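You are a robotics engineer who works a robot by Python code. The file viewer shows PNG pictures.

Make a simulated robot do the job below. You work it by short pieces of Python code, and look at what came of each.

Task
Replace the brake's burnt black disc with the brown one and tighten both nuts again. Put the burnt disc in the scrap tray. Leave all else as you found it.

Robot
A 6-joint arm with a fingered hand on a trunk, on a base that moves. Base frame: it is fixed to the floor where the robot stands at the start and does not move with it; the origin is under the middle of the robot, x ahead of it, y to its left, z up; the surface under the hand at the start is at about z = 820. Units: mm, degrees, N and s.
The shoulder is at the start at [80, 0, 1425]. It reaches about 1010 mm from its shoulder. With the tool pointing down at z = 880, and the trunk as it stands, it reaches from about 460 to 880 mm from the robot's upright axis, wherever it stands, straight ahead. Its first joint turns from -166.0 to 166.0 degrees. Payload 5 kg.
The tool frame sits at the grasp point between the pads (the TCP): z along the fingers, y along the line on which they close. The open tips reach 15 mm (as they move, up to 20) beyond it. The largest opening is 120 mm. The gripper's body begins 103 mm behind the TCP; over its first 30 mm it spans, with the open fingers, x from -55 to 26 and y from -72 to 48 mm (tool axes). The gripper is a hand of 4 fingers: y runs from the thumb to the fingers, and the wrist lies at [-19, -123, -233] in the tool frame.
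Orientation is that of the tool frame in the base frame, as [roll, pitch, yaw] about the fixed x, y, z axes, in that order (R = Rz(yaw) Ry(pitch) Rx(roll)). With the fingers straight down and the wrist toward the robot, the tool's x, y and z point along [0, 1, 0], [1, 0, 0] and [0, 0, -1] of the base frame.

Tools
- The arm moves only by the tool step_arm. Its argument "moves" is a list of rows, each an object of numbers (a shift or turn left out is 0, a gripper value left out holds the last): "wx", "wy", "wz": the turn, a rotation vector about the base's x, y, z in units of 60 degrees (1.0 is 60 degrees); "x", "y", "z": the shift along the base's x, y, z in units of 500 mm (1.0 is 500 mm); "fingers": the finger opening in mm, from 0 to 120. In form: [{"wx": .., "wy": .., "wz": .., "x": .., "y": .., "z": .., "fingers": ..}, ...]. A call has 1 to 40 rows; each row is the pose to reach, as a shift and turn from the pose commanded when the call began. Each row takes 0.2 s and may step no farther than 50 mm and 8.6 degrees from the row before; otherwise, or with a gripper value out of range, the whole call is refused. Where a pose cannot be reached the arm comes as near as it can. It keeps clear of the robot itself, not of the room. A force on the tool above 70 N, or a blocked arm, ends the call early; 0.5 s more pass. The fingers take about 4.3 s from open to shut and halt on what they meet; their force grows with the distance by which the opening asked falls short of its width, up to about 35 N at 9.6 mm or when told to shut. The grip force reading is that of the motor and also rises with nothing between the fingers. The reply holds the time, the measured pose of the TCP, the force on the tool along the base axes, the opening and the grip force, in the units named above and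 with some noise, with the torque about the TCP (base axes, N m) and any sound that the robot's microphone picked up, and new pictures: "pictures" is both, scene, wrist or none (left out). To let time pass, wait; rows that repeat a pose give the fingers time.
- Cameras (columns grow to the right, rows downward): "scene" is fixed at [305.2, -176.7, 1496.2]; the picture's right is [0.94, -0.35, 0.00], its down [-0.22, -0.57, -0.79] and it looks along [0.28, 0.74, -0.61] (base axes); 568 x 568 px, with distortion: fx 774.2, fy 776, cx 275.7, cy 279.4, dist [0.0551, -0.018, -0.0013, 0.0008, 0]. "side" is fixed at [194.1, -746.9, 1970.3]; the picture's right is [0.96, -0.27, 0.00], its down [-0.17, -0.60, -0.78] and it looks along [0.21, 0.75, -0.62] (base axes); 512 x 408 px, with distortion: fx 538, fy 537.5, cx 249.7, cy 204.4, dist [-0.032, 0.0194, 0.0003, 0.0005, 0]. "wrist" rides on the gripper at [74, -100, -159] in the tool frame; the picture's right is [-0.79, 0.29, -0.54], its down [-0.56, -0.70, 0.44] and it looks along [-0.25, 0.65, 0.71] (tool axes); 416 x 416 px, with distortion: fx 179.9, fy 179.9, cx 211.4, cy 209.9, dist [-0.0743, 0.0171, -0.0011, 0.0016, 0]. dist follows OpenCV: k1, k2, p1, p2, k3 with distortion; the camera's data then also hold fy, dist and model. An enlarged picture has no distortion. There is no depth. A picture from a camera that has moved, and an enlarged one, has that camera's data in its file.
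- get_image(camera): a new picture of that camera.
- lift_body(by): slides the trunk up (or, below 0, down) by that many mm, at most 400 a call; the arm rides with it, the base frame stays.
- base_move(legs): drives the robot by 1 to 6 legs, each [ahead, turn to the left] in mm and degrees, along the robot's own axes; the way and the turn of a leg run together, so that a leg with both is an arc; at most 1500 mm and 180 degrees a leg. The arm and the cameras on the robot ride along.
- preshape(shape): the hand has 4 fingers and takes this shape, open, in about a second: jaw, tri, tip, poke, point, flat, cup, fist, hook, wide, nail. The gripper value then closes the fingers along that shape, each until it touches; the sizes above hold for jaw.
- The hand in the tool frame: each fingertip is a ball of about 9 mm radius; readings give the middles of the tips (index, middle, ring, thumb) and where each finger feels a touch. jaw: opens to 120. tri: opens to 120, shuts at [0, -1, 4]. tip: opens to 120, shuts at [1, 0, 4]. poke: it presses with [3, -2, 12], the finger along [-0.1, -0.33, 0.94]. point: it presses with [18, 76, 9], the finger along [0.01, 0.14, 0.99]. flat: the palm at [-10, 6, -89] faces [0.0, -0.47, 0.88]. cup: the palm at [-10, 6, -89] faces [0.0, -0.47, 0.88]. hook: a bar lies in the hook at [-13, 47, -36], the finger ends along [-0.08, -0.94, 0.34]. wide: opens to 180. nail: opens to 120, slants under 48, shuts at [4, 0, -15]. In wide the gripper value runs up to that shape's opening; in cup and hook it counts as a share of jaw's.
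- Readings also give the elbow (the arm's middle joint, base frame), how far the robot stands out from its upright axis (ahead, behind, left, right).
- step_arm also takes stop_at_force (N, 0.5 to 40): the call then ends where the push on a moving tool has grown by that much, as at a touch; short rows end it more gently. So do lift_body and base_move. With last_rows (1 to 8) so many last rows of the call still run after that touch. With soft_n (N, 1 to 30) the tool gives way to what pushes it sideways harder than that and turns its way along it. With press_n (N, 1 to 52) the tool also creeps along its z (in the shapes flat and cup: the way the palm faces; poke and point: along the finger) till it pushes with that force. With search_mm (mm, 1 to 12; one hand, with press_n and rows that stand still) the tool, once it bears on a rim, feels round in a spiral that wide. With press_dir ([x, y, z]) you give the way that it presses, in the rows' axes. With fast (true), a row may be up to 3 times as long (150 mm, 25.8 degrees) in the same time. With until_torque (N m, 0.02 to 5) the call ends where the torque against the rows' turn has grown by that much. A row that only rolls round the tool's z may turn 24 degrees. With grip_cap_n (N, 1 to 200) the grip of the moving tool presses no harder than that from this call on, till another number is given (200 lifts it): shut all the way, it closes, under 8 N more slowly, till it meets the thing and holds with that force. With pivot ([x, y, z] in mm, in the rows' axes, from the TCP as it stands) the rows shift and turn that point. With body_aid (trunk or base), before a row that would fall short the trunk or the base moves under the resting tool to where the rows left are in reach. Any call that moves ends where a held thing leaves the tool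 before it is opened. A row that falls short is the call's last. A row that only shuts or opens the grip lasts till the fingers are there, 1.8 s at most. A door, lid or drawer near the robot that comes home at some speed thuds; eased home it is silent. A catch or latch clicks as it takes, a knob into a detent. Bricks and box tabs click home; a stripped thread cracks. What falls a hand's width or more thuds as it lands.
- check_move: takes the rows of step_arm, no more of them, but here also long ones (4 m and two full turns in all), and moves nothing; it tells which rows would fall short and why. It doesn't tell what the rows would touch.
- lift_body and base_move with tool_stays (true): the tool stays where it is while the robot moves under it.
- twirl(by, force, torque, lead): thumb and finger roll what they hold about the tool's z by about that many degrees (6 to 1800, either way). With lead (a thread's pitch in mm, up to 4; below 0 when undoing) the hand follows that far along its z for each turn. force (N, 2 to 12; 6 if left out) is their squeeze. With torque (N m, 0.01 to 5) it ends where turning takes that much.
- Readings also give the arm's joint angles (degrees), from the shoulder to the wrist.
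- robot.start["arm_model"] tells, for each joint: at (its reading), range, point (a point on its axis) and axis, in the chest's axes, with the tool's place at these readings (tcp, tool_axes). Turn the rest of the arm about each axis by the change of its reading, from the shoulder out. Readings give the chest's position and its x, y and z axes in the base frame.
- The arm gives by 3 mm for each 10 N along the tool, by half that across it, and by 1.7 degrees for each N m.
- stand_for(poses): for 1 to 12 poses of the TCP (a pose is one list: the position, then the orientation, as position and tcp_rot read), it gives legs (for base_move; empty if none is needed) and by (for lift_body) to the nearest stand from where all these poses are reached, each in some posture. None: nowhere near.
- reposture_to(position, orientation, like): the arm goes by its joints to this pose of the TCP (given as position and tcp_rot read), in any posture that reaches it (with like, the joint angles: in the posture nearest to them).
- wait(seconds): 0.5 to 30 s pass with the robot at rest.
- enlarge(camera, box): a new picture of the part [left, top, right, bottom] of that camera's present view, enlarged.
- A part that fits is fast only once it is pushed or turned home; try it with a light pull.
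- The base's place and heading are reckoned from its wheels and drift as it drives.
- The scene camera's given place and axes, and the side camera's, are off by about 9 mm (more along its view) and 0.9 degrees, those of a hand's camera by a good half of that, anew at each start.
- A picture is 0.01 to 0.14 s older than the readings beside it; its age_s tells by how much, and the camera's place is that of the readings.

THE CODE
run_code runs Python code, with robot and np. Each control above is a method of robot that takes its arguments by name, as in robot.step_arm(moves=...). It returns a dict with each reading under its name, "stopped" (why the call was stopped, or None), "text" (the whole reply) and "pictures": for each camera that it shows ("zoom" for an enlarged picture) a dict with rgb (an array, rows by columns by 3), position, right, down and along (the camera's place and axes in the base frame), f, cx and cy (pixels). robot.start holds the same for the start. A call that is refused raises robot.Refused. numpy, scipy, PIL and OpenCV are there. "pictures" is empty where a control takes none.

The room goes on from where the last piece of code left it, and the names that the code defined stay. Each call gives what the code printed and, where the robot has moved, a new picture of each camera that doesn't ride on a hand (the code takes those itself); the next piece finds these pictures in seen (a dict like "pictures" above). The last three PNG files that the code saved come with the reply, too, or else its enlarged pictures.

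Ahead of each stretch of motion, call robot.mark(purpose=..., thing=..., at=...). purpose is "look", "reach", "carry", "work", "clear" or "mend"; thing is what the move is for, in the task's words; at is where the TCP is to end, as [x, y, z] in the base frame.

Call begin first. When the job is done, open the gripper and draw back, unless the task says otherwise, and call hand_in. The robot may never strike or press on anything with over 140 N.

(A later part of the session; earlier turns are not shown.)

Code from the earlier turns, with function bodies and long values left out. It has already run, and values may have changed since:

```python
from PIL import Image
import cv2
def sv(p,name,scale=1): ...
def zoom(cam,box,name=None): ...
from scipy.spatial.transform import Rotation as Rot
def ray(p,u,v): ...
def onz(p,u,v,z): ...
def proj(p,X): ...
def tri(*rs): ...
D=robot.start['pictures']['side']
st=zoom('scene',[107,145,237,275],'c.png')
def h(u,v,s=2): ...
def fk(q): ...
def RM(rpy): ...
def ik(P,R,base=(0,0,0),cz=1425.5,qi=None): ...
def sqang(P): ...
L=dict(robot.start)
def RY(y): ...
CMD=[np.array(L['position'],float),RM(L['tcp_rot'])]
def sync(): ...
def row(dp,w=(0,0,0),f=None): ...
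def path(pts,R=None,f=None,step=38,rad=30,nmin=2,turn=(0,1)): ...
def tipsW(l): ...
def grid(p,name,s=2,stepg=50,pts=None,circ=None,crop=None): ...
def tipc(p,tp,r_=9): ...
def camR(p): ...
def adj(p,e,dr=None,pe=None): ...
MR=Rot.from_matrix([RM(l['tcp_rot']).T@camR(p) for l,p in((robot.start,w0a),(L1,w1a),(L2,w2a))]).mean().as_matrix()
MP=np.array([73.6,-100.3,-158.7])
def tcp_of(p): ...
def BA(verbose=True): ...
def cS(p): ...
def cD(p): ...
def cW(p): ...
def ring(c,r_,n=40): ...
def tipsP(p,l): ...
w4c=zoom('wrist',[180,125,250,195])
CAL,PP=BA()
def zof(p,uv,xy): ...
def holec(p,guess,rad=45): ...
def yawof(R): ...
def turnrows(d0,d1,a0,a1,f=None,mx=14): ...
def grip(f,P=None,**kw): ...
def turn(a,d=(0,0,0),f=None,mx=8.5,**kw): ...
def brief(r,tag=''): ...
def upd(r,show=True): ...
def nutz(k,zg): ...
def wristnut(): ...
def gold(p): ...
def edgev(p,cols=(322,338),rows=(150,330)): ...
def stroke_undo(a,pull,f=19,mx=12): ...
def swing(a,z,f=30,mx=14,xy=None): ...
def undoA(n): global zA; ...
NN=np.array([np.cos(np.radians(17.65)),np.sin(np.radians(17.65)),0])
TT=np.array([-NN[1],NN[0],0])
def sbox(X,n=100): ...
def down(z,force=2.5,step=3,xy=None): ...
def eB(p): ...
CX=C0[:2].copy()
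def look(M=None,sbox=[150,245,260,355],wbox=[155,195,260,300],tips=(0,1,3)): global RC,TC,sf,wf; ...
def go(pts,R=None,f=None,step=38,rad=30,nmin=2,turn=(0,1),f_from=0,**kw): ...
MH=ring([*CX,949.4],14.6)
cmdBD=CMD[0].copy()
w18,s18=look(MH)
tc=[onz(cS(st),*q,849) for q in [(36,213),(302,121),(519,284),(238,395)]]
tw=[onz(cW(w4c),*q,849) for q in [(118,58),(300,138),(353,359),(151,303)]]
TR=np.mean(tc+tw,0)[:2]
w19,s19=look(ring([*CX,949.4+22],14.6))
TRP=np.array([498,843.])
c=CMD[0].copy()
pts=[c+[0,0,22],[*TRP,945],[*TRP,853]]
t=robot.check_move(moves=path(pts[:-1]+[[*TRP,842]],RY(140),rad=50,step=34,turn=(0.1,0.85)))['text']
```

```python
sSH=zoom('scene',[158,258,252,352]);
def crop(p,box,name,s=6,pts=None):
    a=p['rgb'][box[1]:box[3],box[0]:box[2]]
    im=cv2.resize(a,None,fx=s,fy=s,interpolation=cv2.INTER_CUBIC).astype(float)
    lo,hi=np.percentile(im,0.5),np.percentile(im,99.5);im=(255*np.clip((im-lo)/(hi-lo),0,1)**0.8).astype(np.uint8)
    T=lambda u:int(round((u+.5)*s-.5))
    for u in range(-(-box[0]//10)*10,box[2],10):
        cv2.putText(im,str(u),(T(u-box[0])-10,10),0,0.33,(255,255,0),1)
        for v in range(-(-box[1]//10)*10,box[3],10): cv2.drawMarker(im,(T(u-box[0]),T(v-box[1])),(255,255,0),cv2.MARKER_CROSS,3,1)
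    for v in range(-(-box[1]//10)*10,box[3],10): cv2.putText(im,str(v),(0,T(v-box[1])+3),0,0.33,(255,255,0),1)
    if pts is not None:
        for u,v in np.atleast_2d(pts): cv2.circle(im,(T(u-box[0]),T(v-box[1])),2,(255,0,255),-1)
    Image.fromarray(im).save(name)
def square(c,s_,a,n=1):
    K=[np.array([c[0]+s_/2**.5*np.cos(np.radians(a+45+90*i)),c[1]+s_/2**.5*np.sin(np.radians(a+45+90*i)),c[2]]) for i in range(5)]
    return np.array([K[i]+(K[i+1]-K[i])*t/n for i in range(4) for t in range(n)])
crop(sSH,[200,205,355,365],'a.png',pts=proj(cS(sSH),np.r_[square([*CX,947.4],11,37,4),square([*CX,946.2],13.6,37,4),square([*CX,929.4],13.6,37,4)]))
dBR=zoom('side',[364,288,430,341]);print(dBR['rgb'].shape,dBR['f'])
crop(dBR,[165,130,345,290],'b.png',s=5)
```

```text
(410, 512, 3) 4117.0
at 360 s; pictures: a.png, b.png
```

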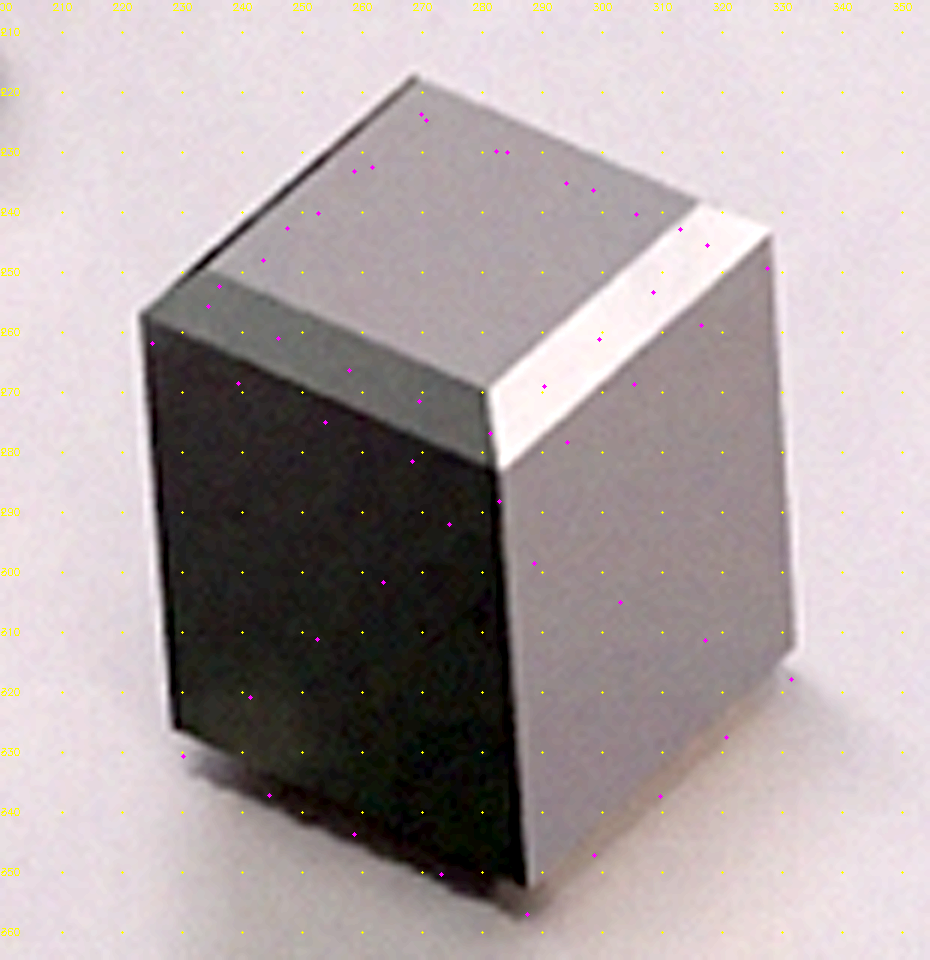

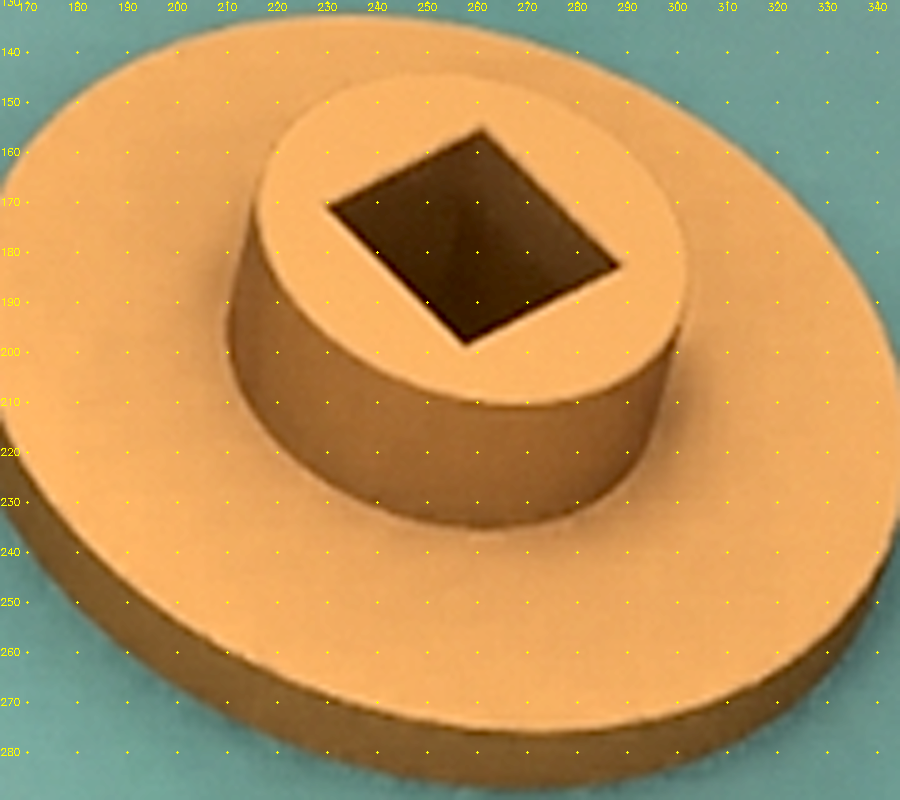

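```python
c=cS(sSH)
top=[onz(c,*q,949) for q in [(269,217),(316.3,238.5),(280.7,269.7),(234.3,248.8)]];print(sqang(top))
a,b,d=[onz(c,*q,947.4) for q in [(223,257),(283,282.7),(328.3,243.8)]]
print(np.degrees(np.arctan2(*(d-b)[1::-1])),np.degrees(np.arctan2(*(a-b)[1::-1])),np.linalg.norm(a-b),np.linalg.norm(d-b),(a+d)/2,np.degrees(np.arctan2(*(d-a)[1::-1]))+45)
an,sz,DB=sqang([onz(cD(dBR),*q,842.3) for q in [(261.2,154.8),(289,182.7),(257.8,198.8),(229.8,171)]]);print(an,sz,DB)
print('board',[np.array([onz(cD(D),*q,z)@NN,onz(cD(D),*q,z)@TT]) for q,z in [((320,294),822),((370,269),822),((372,205),1085),((243,217),822)]])
UV=lambda u,v,z: u*NN+v*TT+[0,0,z]
YD=107.6-(37.3-an);print(YD)
pts=[[*TRP,915],UV(640,480,1005),UV(650,-20,1005),[*DB[:2],915],[*DB[:2],868]]
rows=path(pts,RY(YD),rad=70,step=46,turn=(0.08,0.8));print(len(rows))
print(robot.check_move(moves=path(pts[:-1]+[[*DB[:2],841]],RY(YD),rad=70,step=46,turn=(0.08,0.8)))['text'])
```

```text
(np.float64(37.46261275270612), np.float64(11.006300933504123), array([456.1 , 485.64, 949.  ]))
36.657062633524326 128.3004373651755 13.824893077864468 13.689353322632053 [456.11 485.53 947.4 ] 37.20448517109925
14.84218056439287 14.533336938341584 [835.87  77.73 842.3 ]
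board [array([694.43,  -4.23]), array([882.08,  -6.61]), array([840.15,  -7.46]), array([691.43, 404.23])]
85.14218056439287
25
every row is in reach
fingertips at the last pose, as now bent (base frame): [[856.0, 90.0, 834.0], [854.0, 67.0, 834.0], [828.0, 48.0, 916.0], [816.0, 82.0, 836.0]]
at 360 s; pictures: scene, side
```

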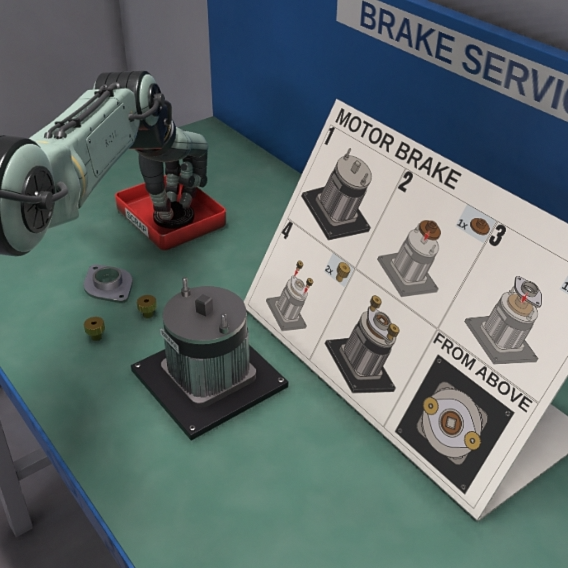

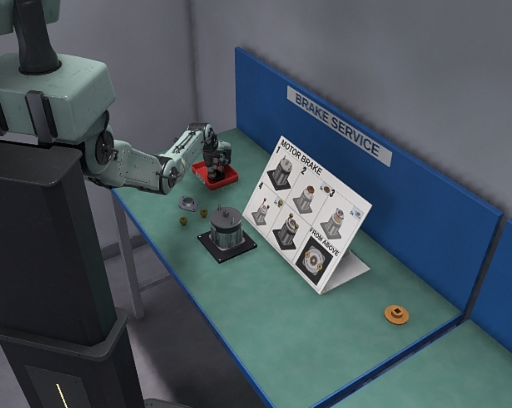

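```python
robot.mark(purpose='clear',thing='burnt black disc',at=[*TRP,848])
grip(37)
robot.mark(purpose='reach',thing='brown disc',at=[*DB[:2],843])
go(pts,RY(YD),rad=70,step=46,turn=(0.08,0.8))
def lookD(M=None):
    global wf,df,TC,RC
    wf=zoom('wrist',[155,195,260,300]);TC,RC=tcp_of(wf);print('tcp',TC,L['position'],Rot.from_matrix(RC).as_euler('xyz',degrees=True))
    df=zoom('side',[362,278,432,334])
    tp=tipsP(wf,L)[[0,1,3]]
    grid(wf,'a.png',circ=tipc(cW(wf),tp),pts=None if M is None else proj(cW(wf),M))
    grid(df,'b.png',s=1.8,circ=tipc(cD(df),tp),pts=None if M is None else proj(cD(df),M))
    return wf,df
MD=np.r_[ring(DB,14.6),square(DB,14.4,an,3)]
w21,d21=lookD(MD)
```

```text
t 361.9 z 847.4 yaw 140.0 F [0.34, 0.09, 0.81] T [0.0, 0.0, -0.02] op 37.6 gf 0.0   
 t 367.6 z 866.6 yaw 85.4 F [0.1, 0.5, -0.2] T [0.04, 0.01, -0.01] op 37.1 gf 0.0   
tcp [836.27  79.49 866.72] [837.2, 80.5, 866.6] [-179.9    -0.1    85.28]
at 368 s; pictures: scene, side, a.png, b.png
```

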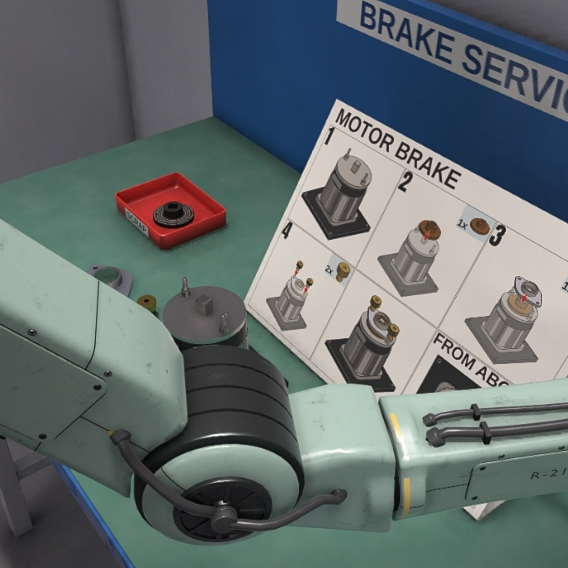

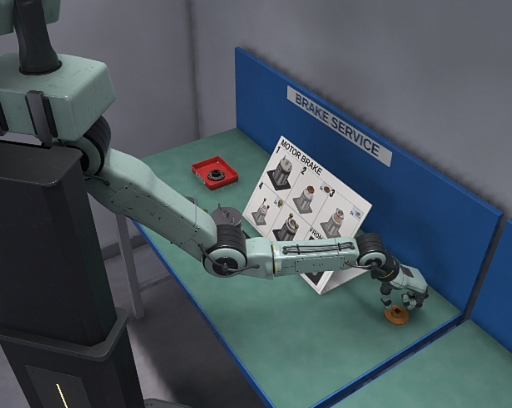

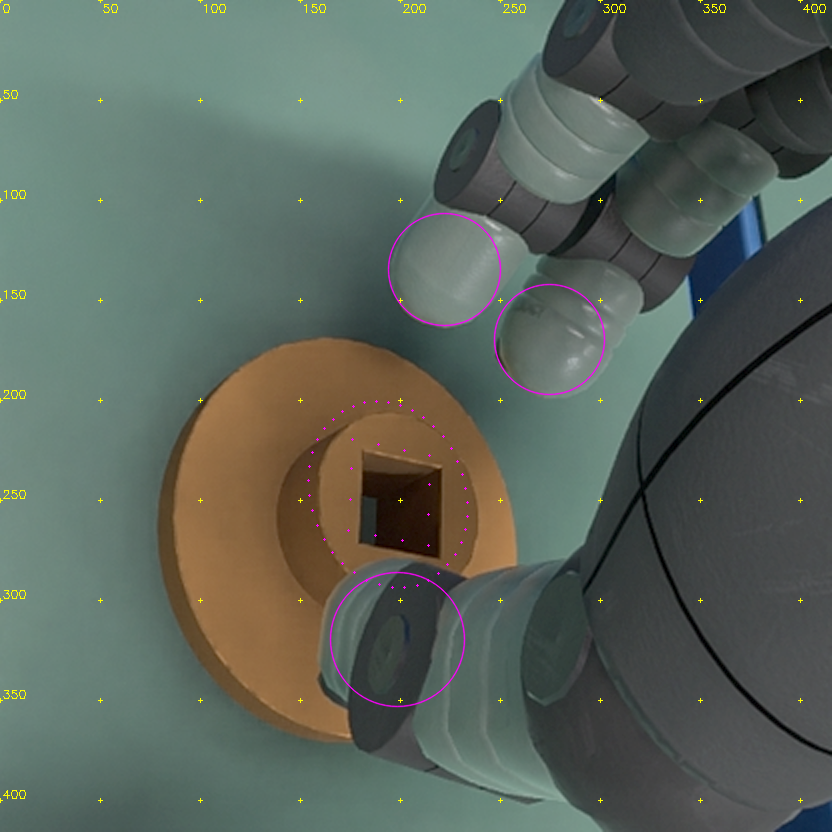

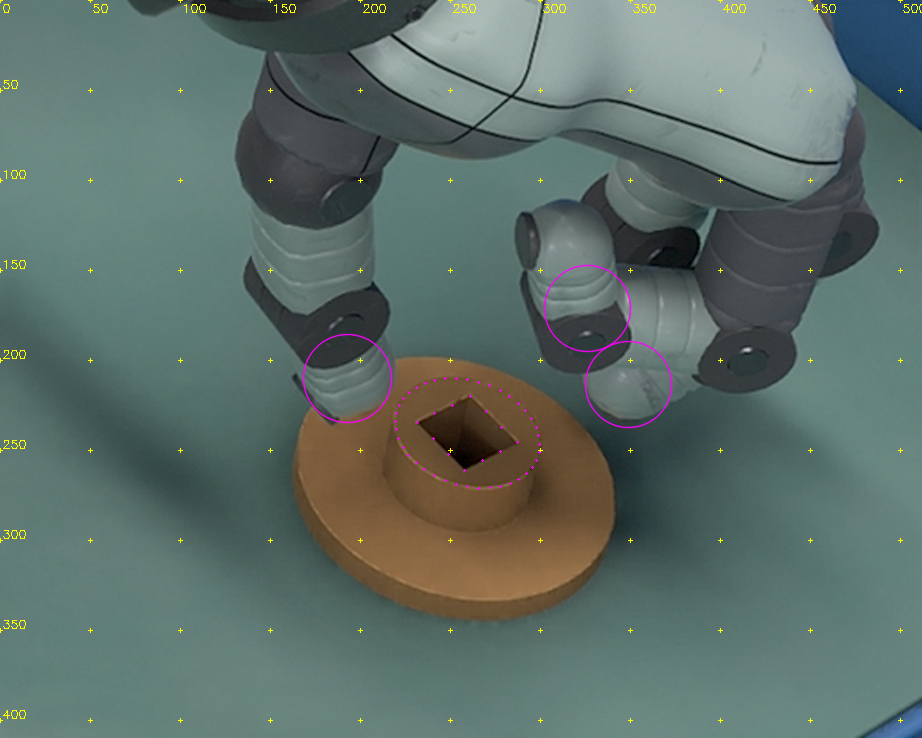

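```python
def toolcam(p):
    q=dict(p);q.update(position=MP,right=MR[:,0],down=MR[:,1],along=MR[:,2]);return cW(q)
def sq_tool(p,qs,zt): return sqang([onz(toolcam(p),*q,zt) for q in qs])
print('black in hand',sq_tool(w18,[(212.5,190),(253.5,199),(254.5,247),(211,239)],1.3))
print('black lifted',sq_tool(w19,[(212.5,191.5),(253,199.5),(254,248.5),(210.5,240)],1.3))
qs=[(180.5,224.7),(220.3,233),(219.5,279),(179,271)]
for zt in (23,24.5,26): print(zt,sq_tool(w21,qs,zt))
crop(w21,[150,195,250,300],'a.png',s=8,pts=qs)
crop(w18,[180,165,280,270],'b.png',s=8,pts=[(212.5,190),(253.5,199),(254.5,247),(211,239)])
```

```text
black in hand (np.float64(-20.055190680770817), np.float64(14.782069252030702), array([-0.44,  1.43,  1.3 ]))
black lifted (np.float64(-19.989530624300464), np.float64(14.757866535394081), array([-0.44,  1.04,  1.3 ]))
23 (np.float64(-19.415214528079545), np.float64(14.644521436124359), array([-3.66, -1.74, 23.  ]))
24.5 (np.float64(-19.415214528079556), np.float64(14.762714603326613), array([-4.34, -0.95, 24.5 ]))
26 (np.float64(-19.41521452807953), np.float64(14.880907770528871), array([-5.01, -0.15, 26.  ]))
at 368 s; pictures: a.png, b.png
```

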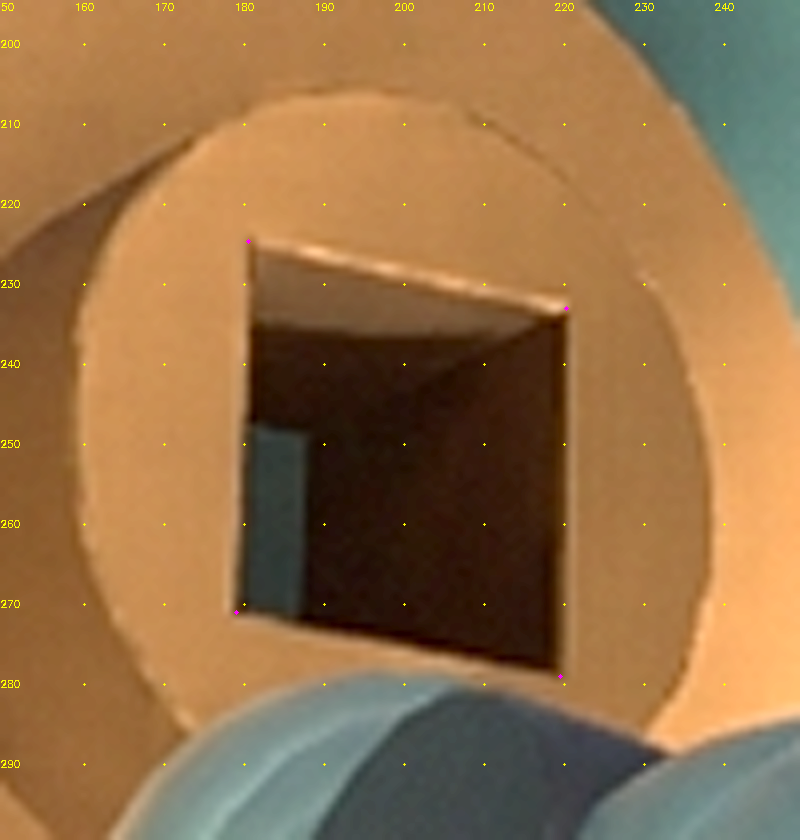

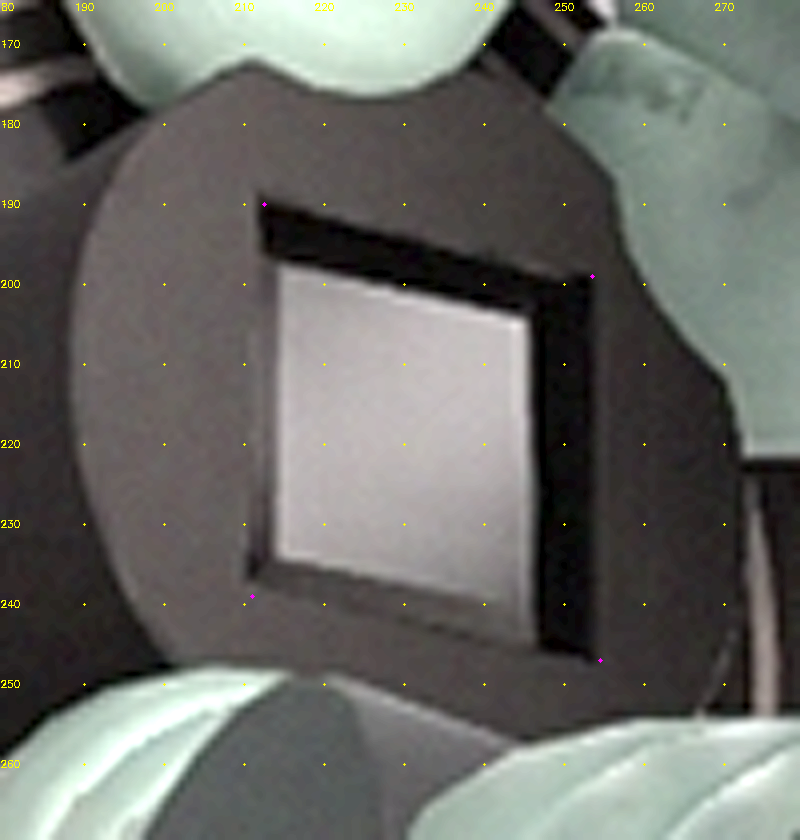

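```python
d=CMD[1]@np.array([-3.9,-2.0,0]);G2=CMD[0][:2]+d[:2]
go([[*G2,859],[*G2,851]],step=8,rad=4)
down(840,force=2,step=2.5)
w22,d22=lookD(None)
```

```text
t 368.9 z 849.5 yaw 85.4 F [1.0, 0.5, 0.5] T [-0.02, 0.02, 0.0] op 37.1 gf 0.1   
 t 370.4 z 842.9 yaw 85.4 F [0.2, -0.8, 0.3] T [0.01, -0.02, -0.02] op 37.1 gf 0.1 stopped in row 5: the force on the tool changed by as much as was asked; the commanded pose now lies on the row's line, as far along as the tool got  [[15.5, 27.8, 15.2], None, None, None]
{'stopped in row 5': "the force on the tool changed by as much as was asked; the commanded pose now lies on the row's line, as far along as the tool got"}
tcp [833.6   74.76 843.5 ] [833.9, 75.9, 842.9] [179.97  -0.05  85.49]
at 370 s; pictures: scene, side, a.png, b.png
```

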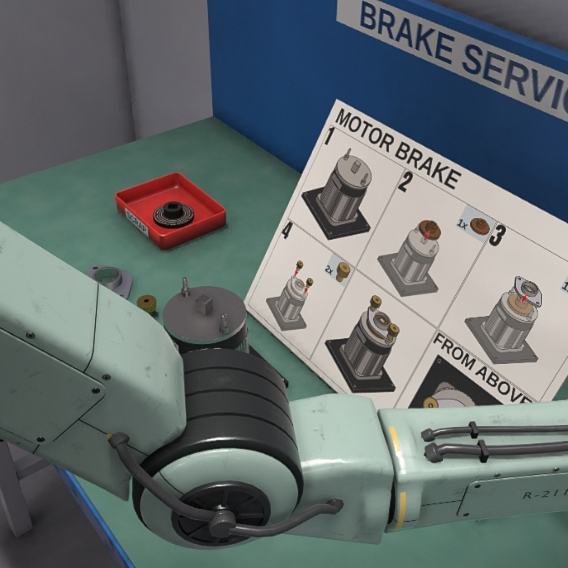

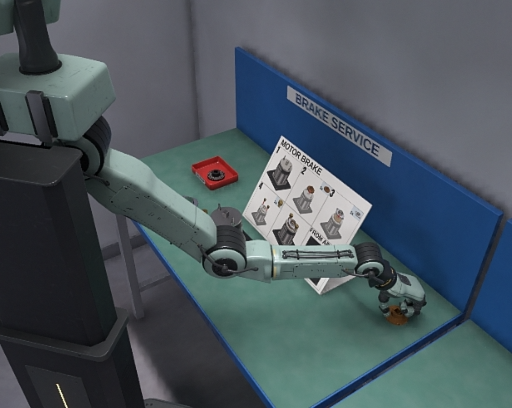

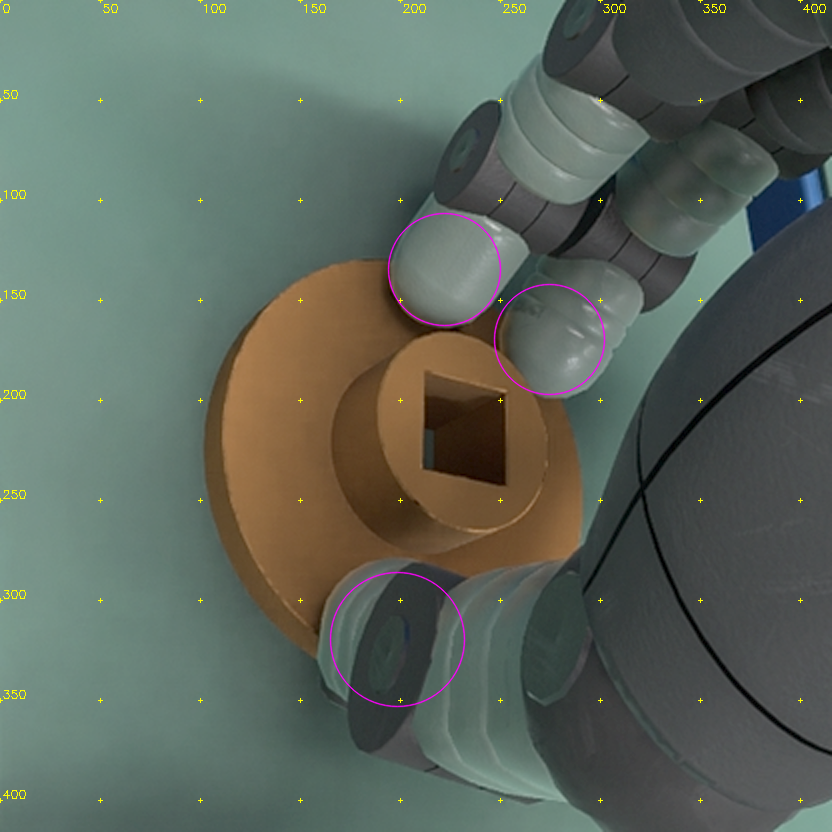

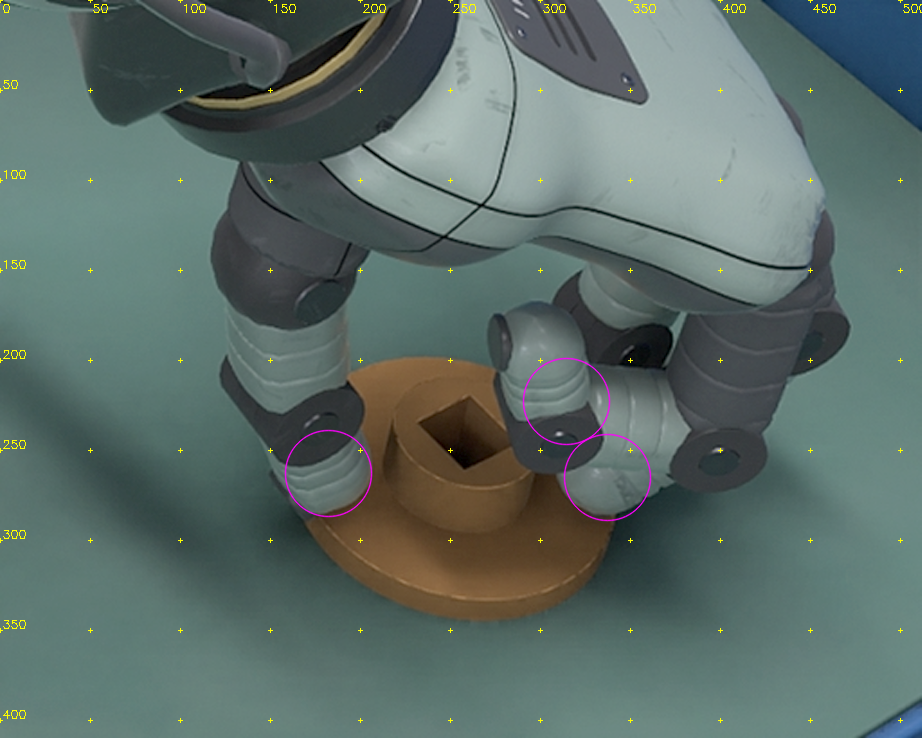

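```python
grip(16,CMD[0]+[0.7,0,1.4]);print(L['fingertips'])
w23,d23=lookD(None)
```

```text
t 372.0 z 844.1 yaw 85.4 F [0.3, 0.7, -0.2] T [0.0, 0.0, -0.01] op 20.4 gf 20.6   [[7.3, 13.9, 4.6], [-8.9, 13.5, 4.1], None, [1.0, -12.8, 2.8]]
[[11.3, 18.3, 5.2], [-11.8, 19.2, 3.7], [-33.9, -7.7, -72.2], [0.9, -19.9, 2.8]]
tcp [834.12  74.38 844.16] [834.6, 76.3, 844.1] [-179.94   -0.02   85.4 ]
at 372 s; pictures: scene, side, a.png, b.png
```

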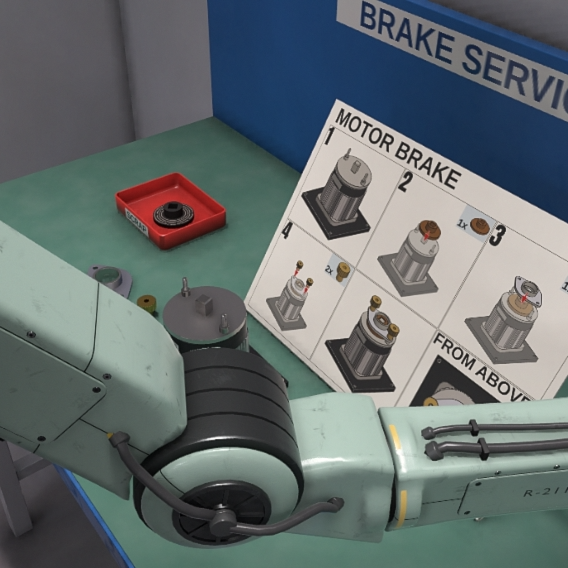

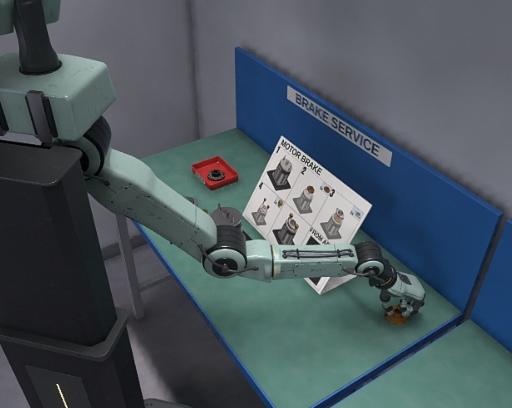

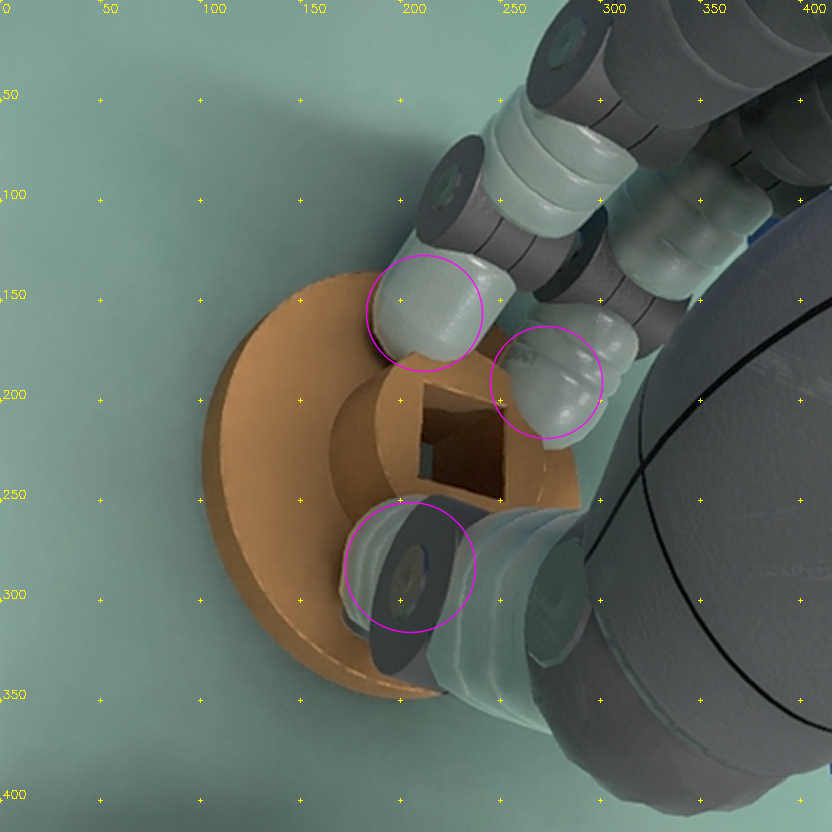

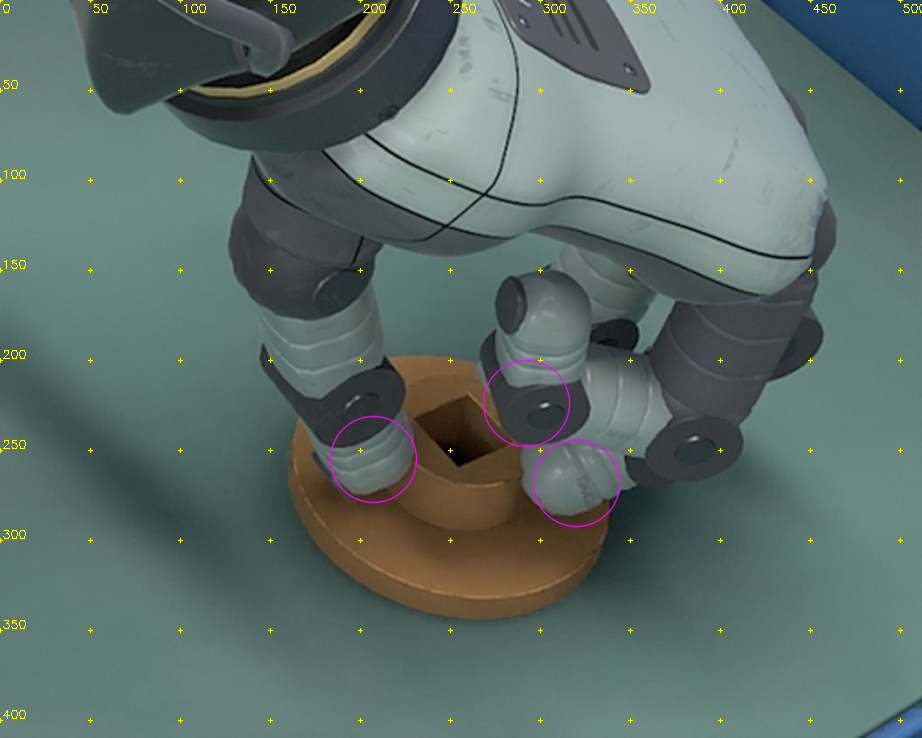

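```python
robot.mark(purpose='carry',thing='brown disc',at=[*cmdBD[:2],951])
c=CMD[0].copy();print(cmdBD)
go([c+[0,0,70],UV(650,-30,998),[*cmdBD[:2],998],[*cmdBD[:2],974]],RY(107.6),rad=60,step=36,turn=(0.15,0.85))
MH2=np.r_[ring([*CX,971.6],14.6),square([*CX,971.6],14.5,37.3,3),ring([*CX,951.6],32,70)]
w24,s24=look(MH2)
grid(s19,'c.png',s=1.6,pts=proj(cS(s19),MH2))
```

```text
[454.89 484.52 951.4 ]
 t 376.7 z 975.3 yaw 107.5 F [0.4, 0.4, -0.1] T [0.02, -0.02, 0.01] op 21.1 gf 18.5   [[7.7, 13.2, 4.6], [-7.5, 12.7, 3.9], None, [0.9, -13.6, 3.5]]
tcp [455.11 485.67 974.38] [455.8, 485.8, 975.3] [179.9    0.31 107.52]
at 377 s; pictures: scene, side, a.png, b.png, c.png
```

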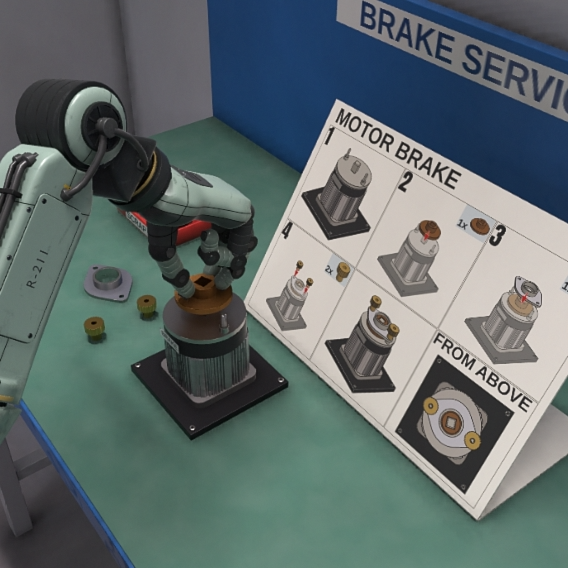

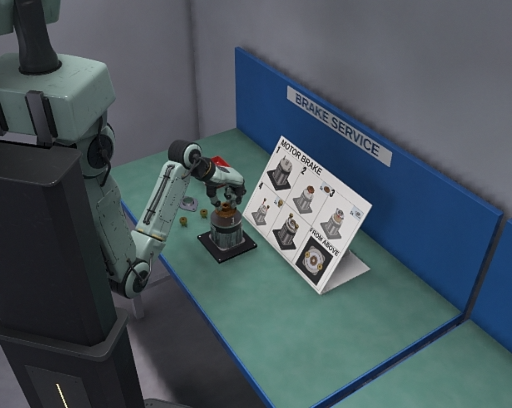

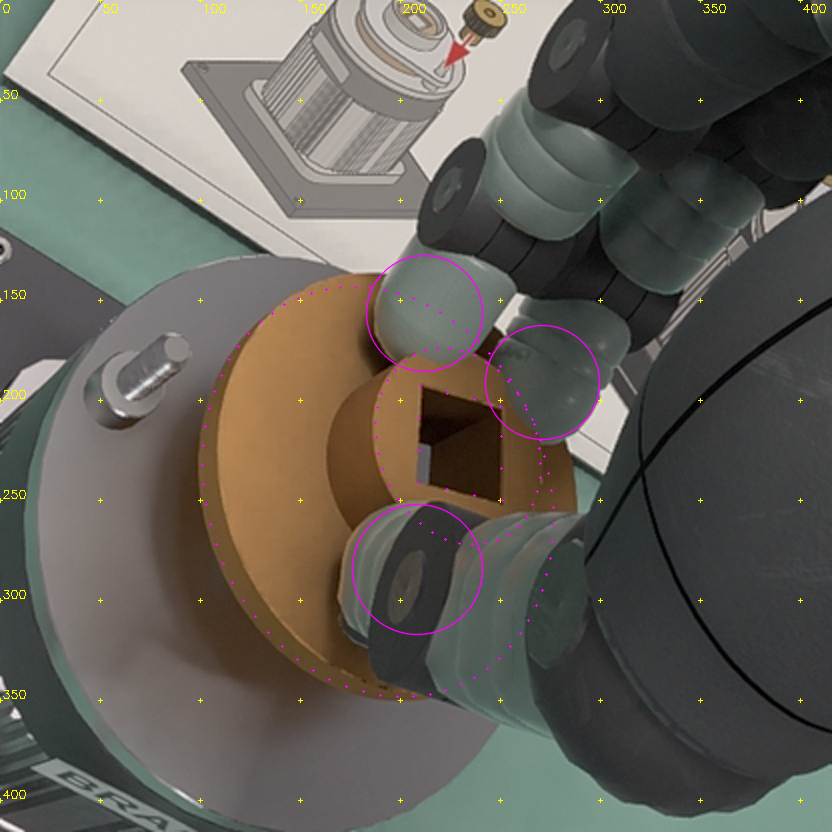

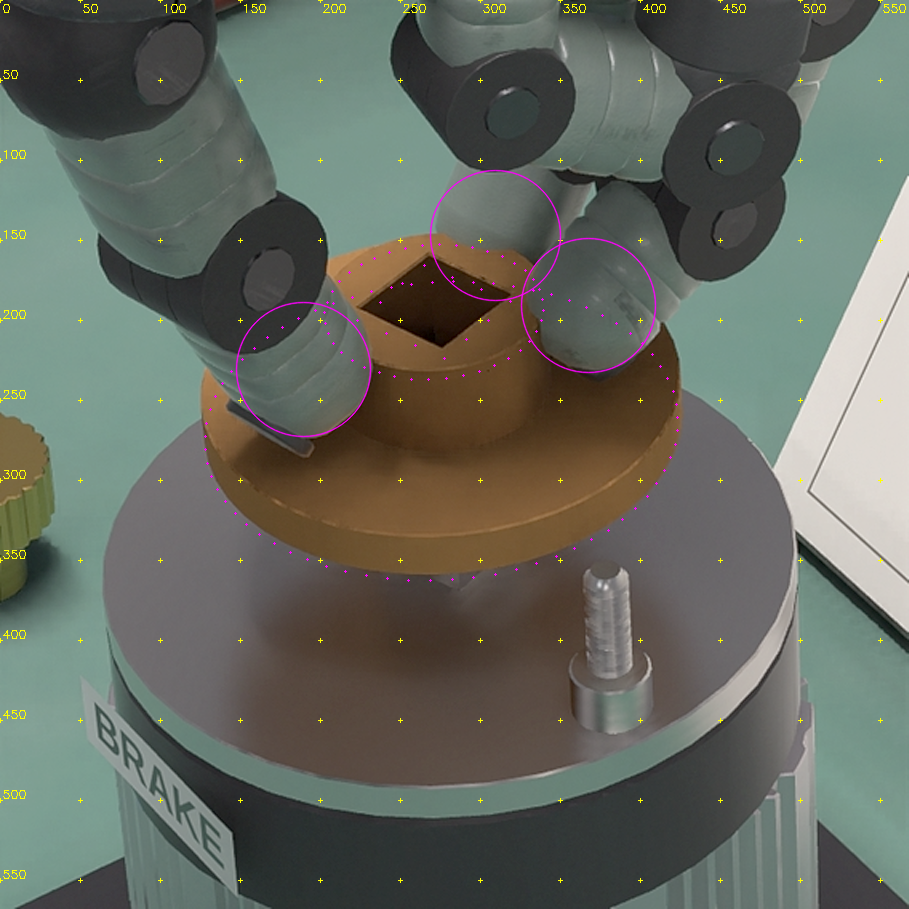

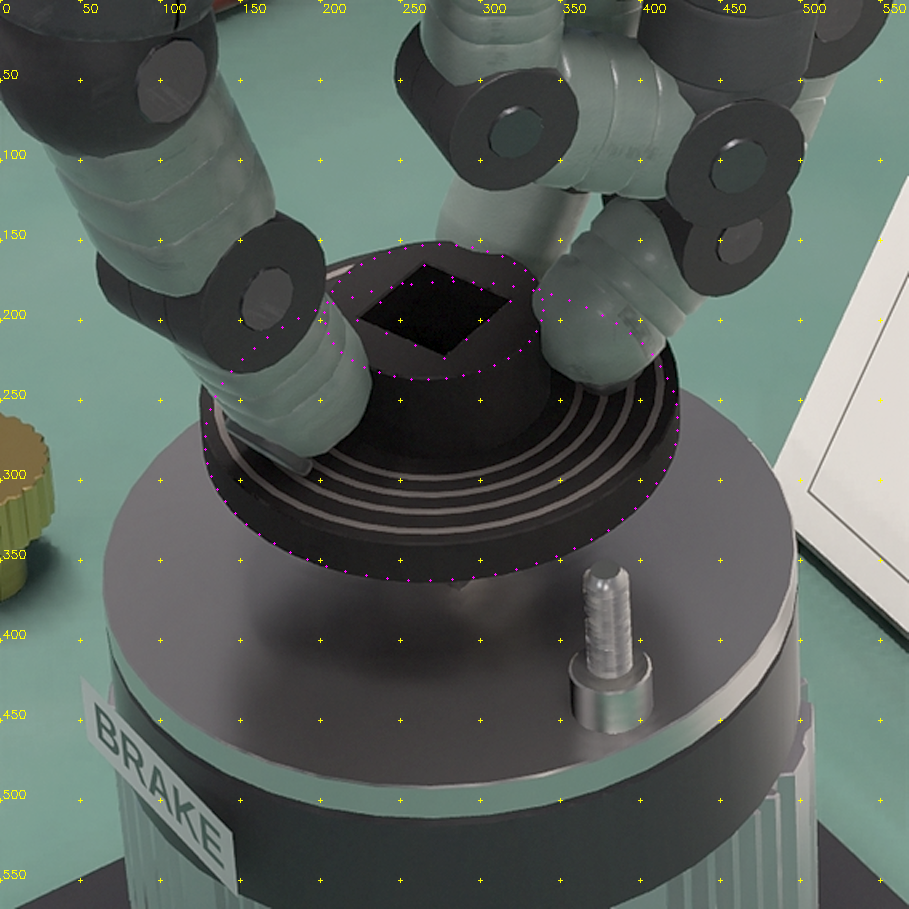

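```python
qs_s=[(268,158.5),(319,184),(276,217),(224,191.5)];qs_w=[(210.5,192),(250.5,204),(251,252),(209,241)]
crop(s24,[210,145,330,230],'a.png',s=8,pts=qs_s);crop(w24,[185,180,275,265],'b.png',s=8,pts=qs_w)
print(sqang([onz(cS(s24),*q,973) for q in qs_s]),sq_tool(w24,qs_w,1.8))
def refcam(p,X,uv):
    # wrist camera shifted sideways so that the known point X falls on uv
    c=cW(p);o,d=ray(c,*uv);X=np.array(X);e=(X-o)-((X-o)@d)*d;c['position']=c['position']+e;return c
SA=np.array([*PP['A'][:2],953.3])
for w_,s_,uv,qw,qs_ in ((w24,s24,(87,174),qs_w,qs_s),(w19,s19,(90,169.5),[(212.5,191.5),(253,199.5),(254,248.5),(210.5,240)],[(265.5,164.5),(319,187.5),(277.5,222),(223,198.5)])):
    print(tri(ray(refcam(w_,SA,uv),*np.mean(qw,0)),ray(cS(s_),*np.mean(qs_,0))))
```

```text
(np.float64(33.92950468957799), np.float64(14.425876659980489), array([456.49, 485.84, 973.  ])) (np.float64(-17.9270867345564), np.float64(14.50503820544823), array([-0.21,  0.25,  1.8 ]))
(array([456.38, 485.32, 973.38]), [0.0076454432405161235, 0.0076454432406192685])
(array([456.17, 485.02, 972.25]), [0.06639606275568628, 0.06639606275584395])
at 377 s; pictures: a.png, b.png
```

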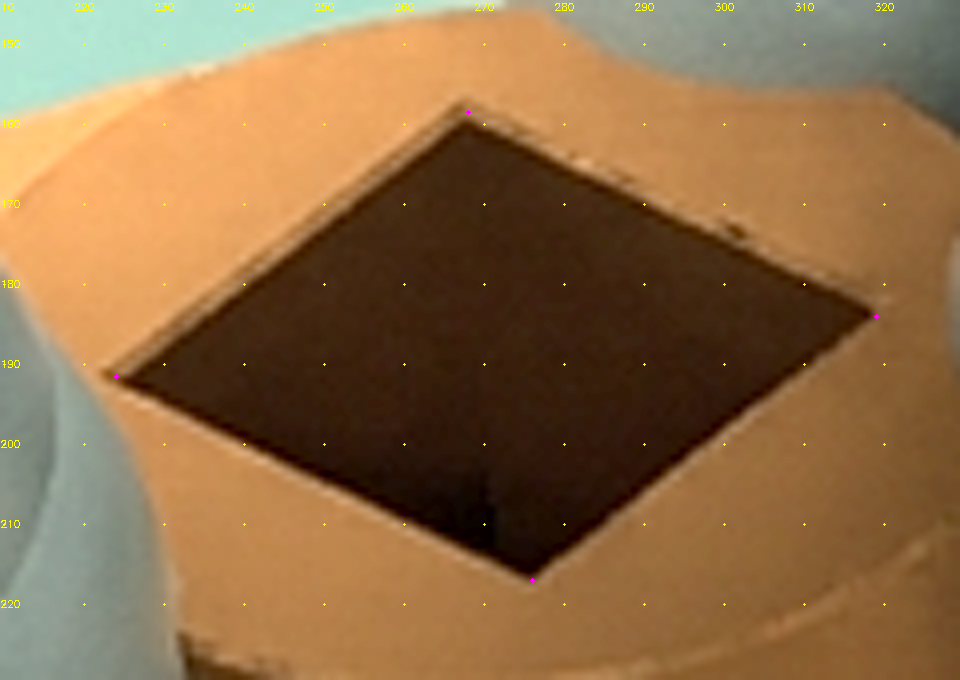

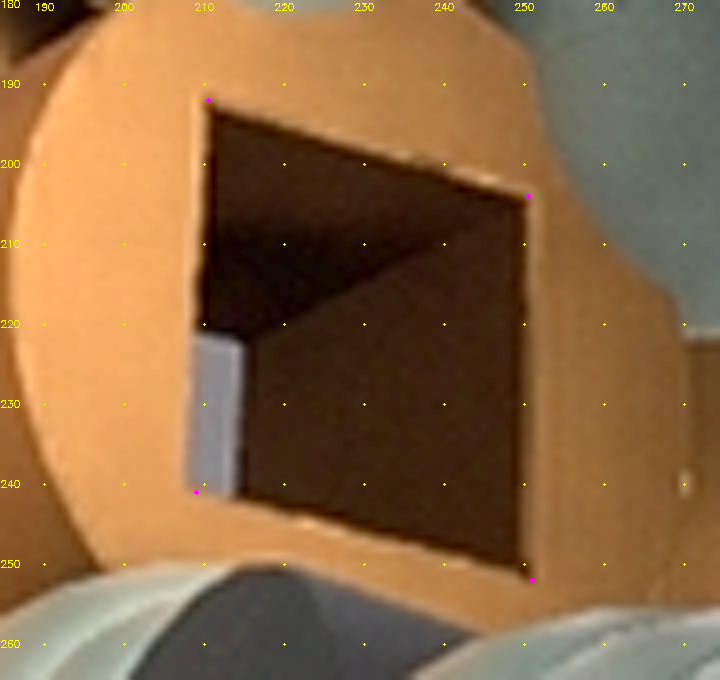

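```python
rows=[row([-0.2,0,-1.2],(0,0,2.6))]+[row([-0.2,0,-z],(0,0,2.6)) for z in np.arange(3,27.1,2.0)]
r=upd(robot.step_arm(moves=rows,stop_at_force=5))
CMD[1]=RY(110.2);CMD[0]=CMD[0]+[-0.2,0,-27]
if r['stopped']: CMD[0][2]=r['position'][2]
MH3=np.r_[ring([*CX,949.4],14.6),square([*CX,949.4],14.5,37.3,3),ring([*CX,929.4],32,70)]
w25,s25=look(MH3)
```

```text
t 380.1 z 951.3 yaw 110.1 F [1.0, 1.8, 1.6] T [-0.01, 0.0, 0.01] op 21.2 gf 17.3 stopped in row 14: the force on the tool changed by as much as was asked; the commanded pose now lies on the row's line, as far along as the tool got  [[8.6, 12.7, 4.7], [-8.4, 12.6, 4.6], None, [0.6, -13.4, 2.4]]
{'stopped in row 14': "the force on the tool changed by as much as was asked; the commanded pose now lies on the row's line, as far along as the tool got"}
tcp [455.36 484.31 951.98] [455.3, 487.3, 951.3] [179.58   0.1  110.25]
at 380 s; pictures: scene, side, a.png, b.png
```

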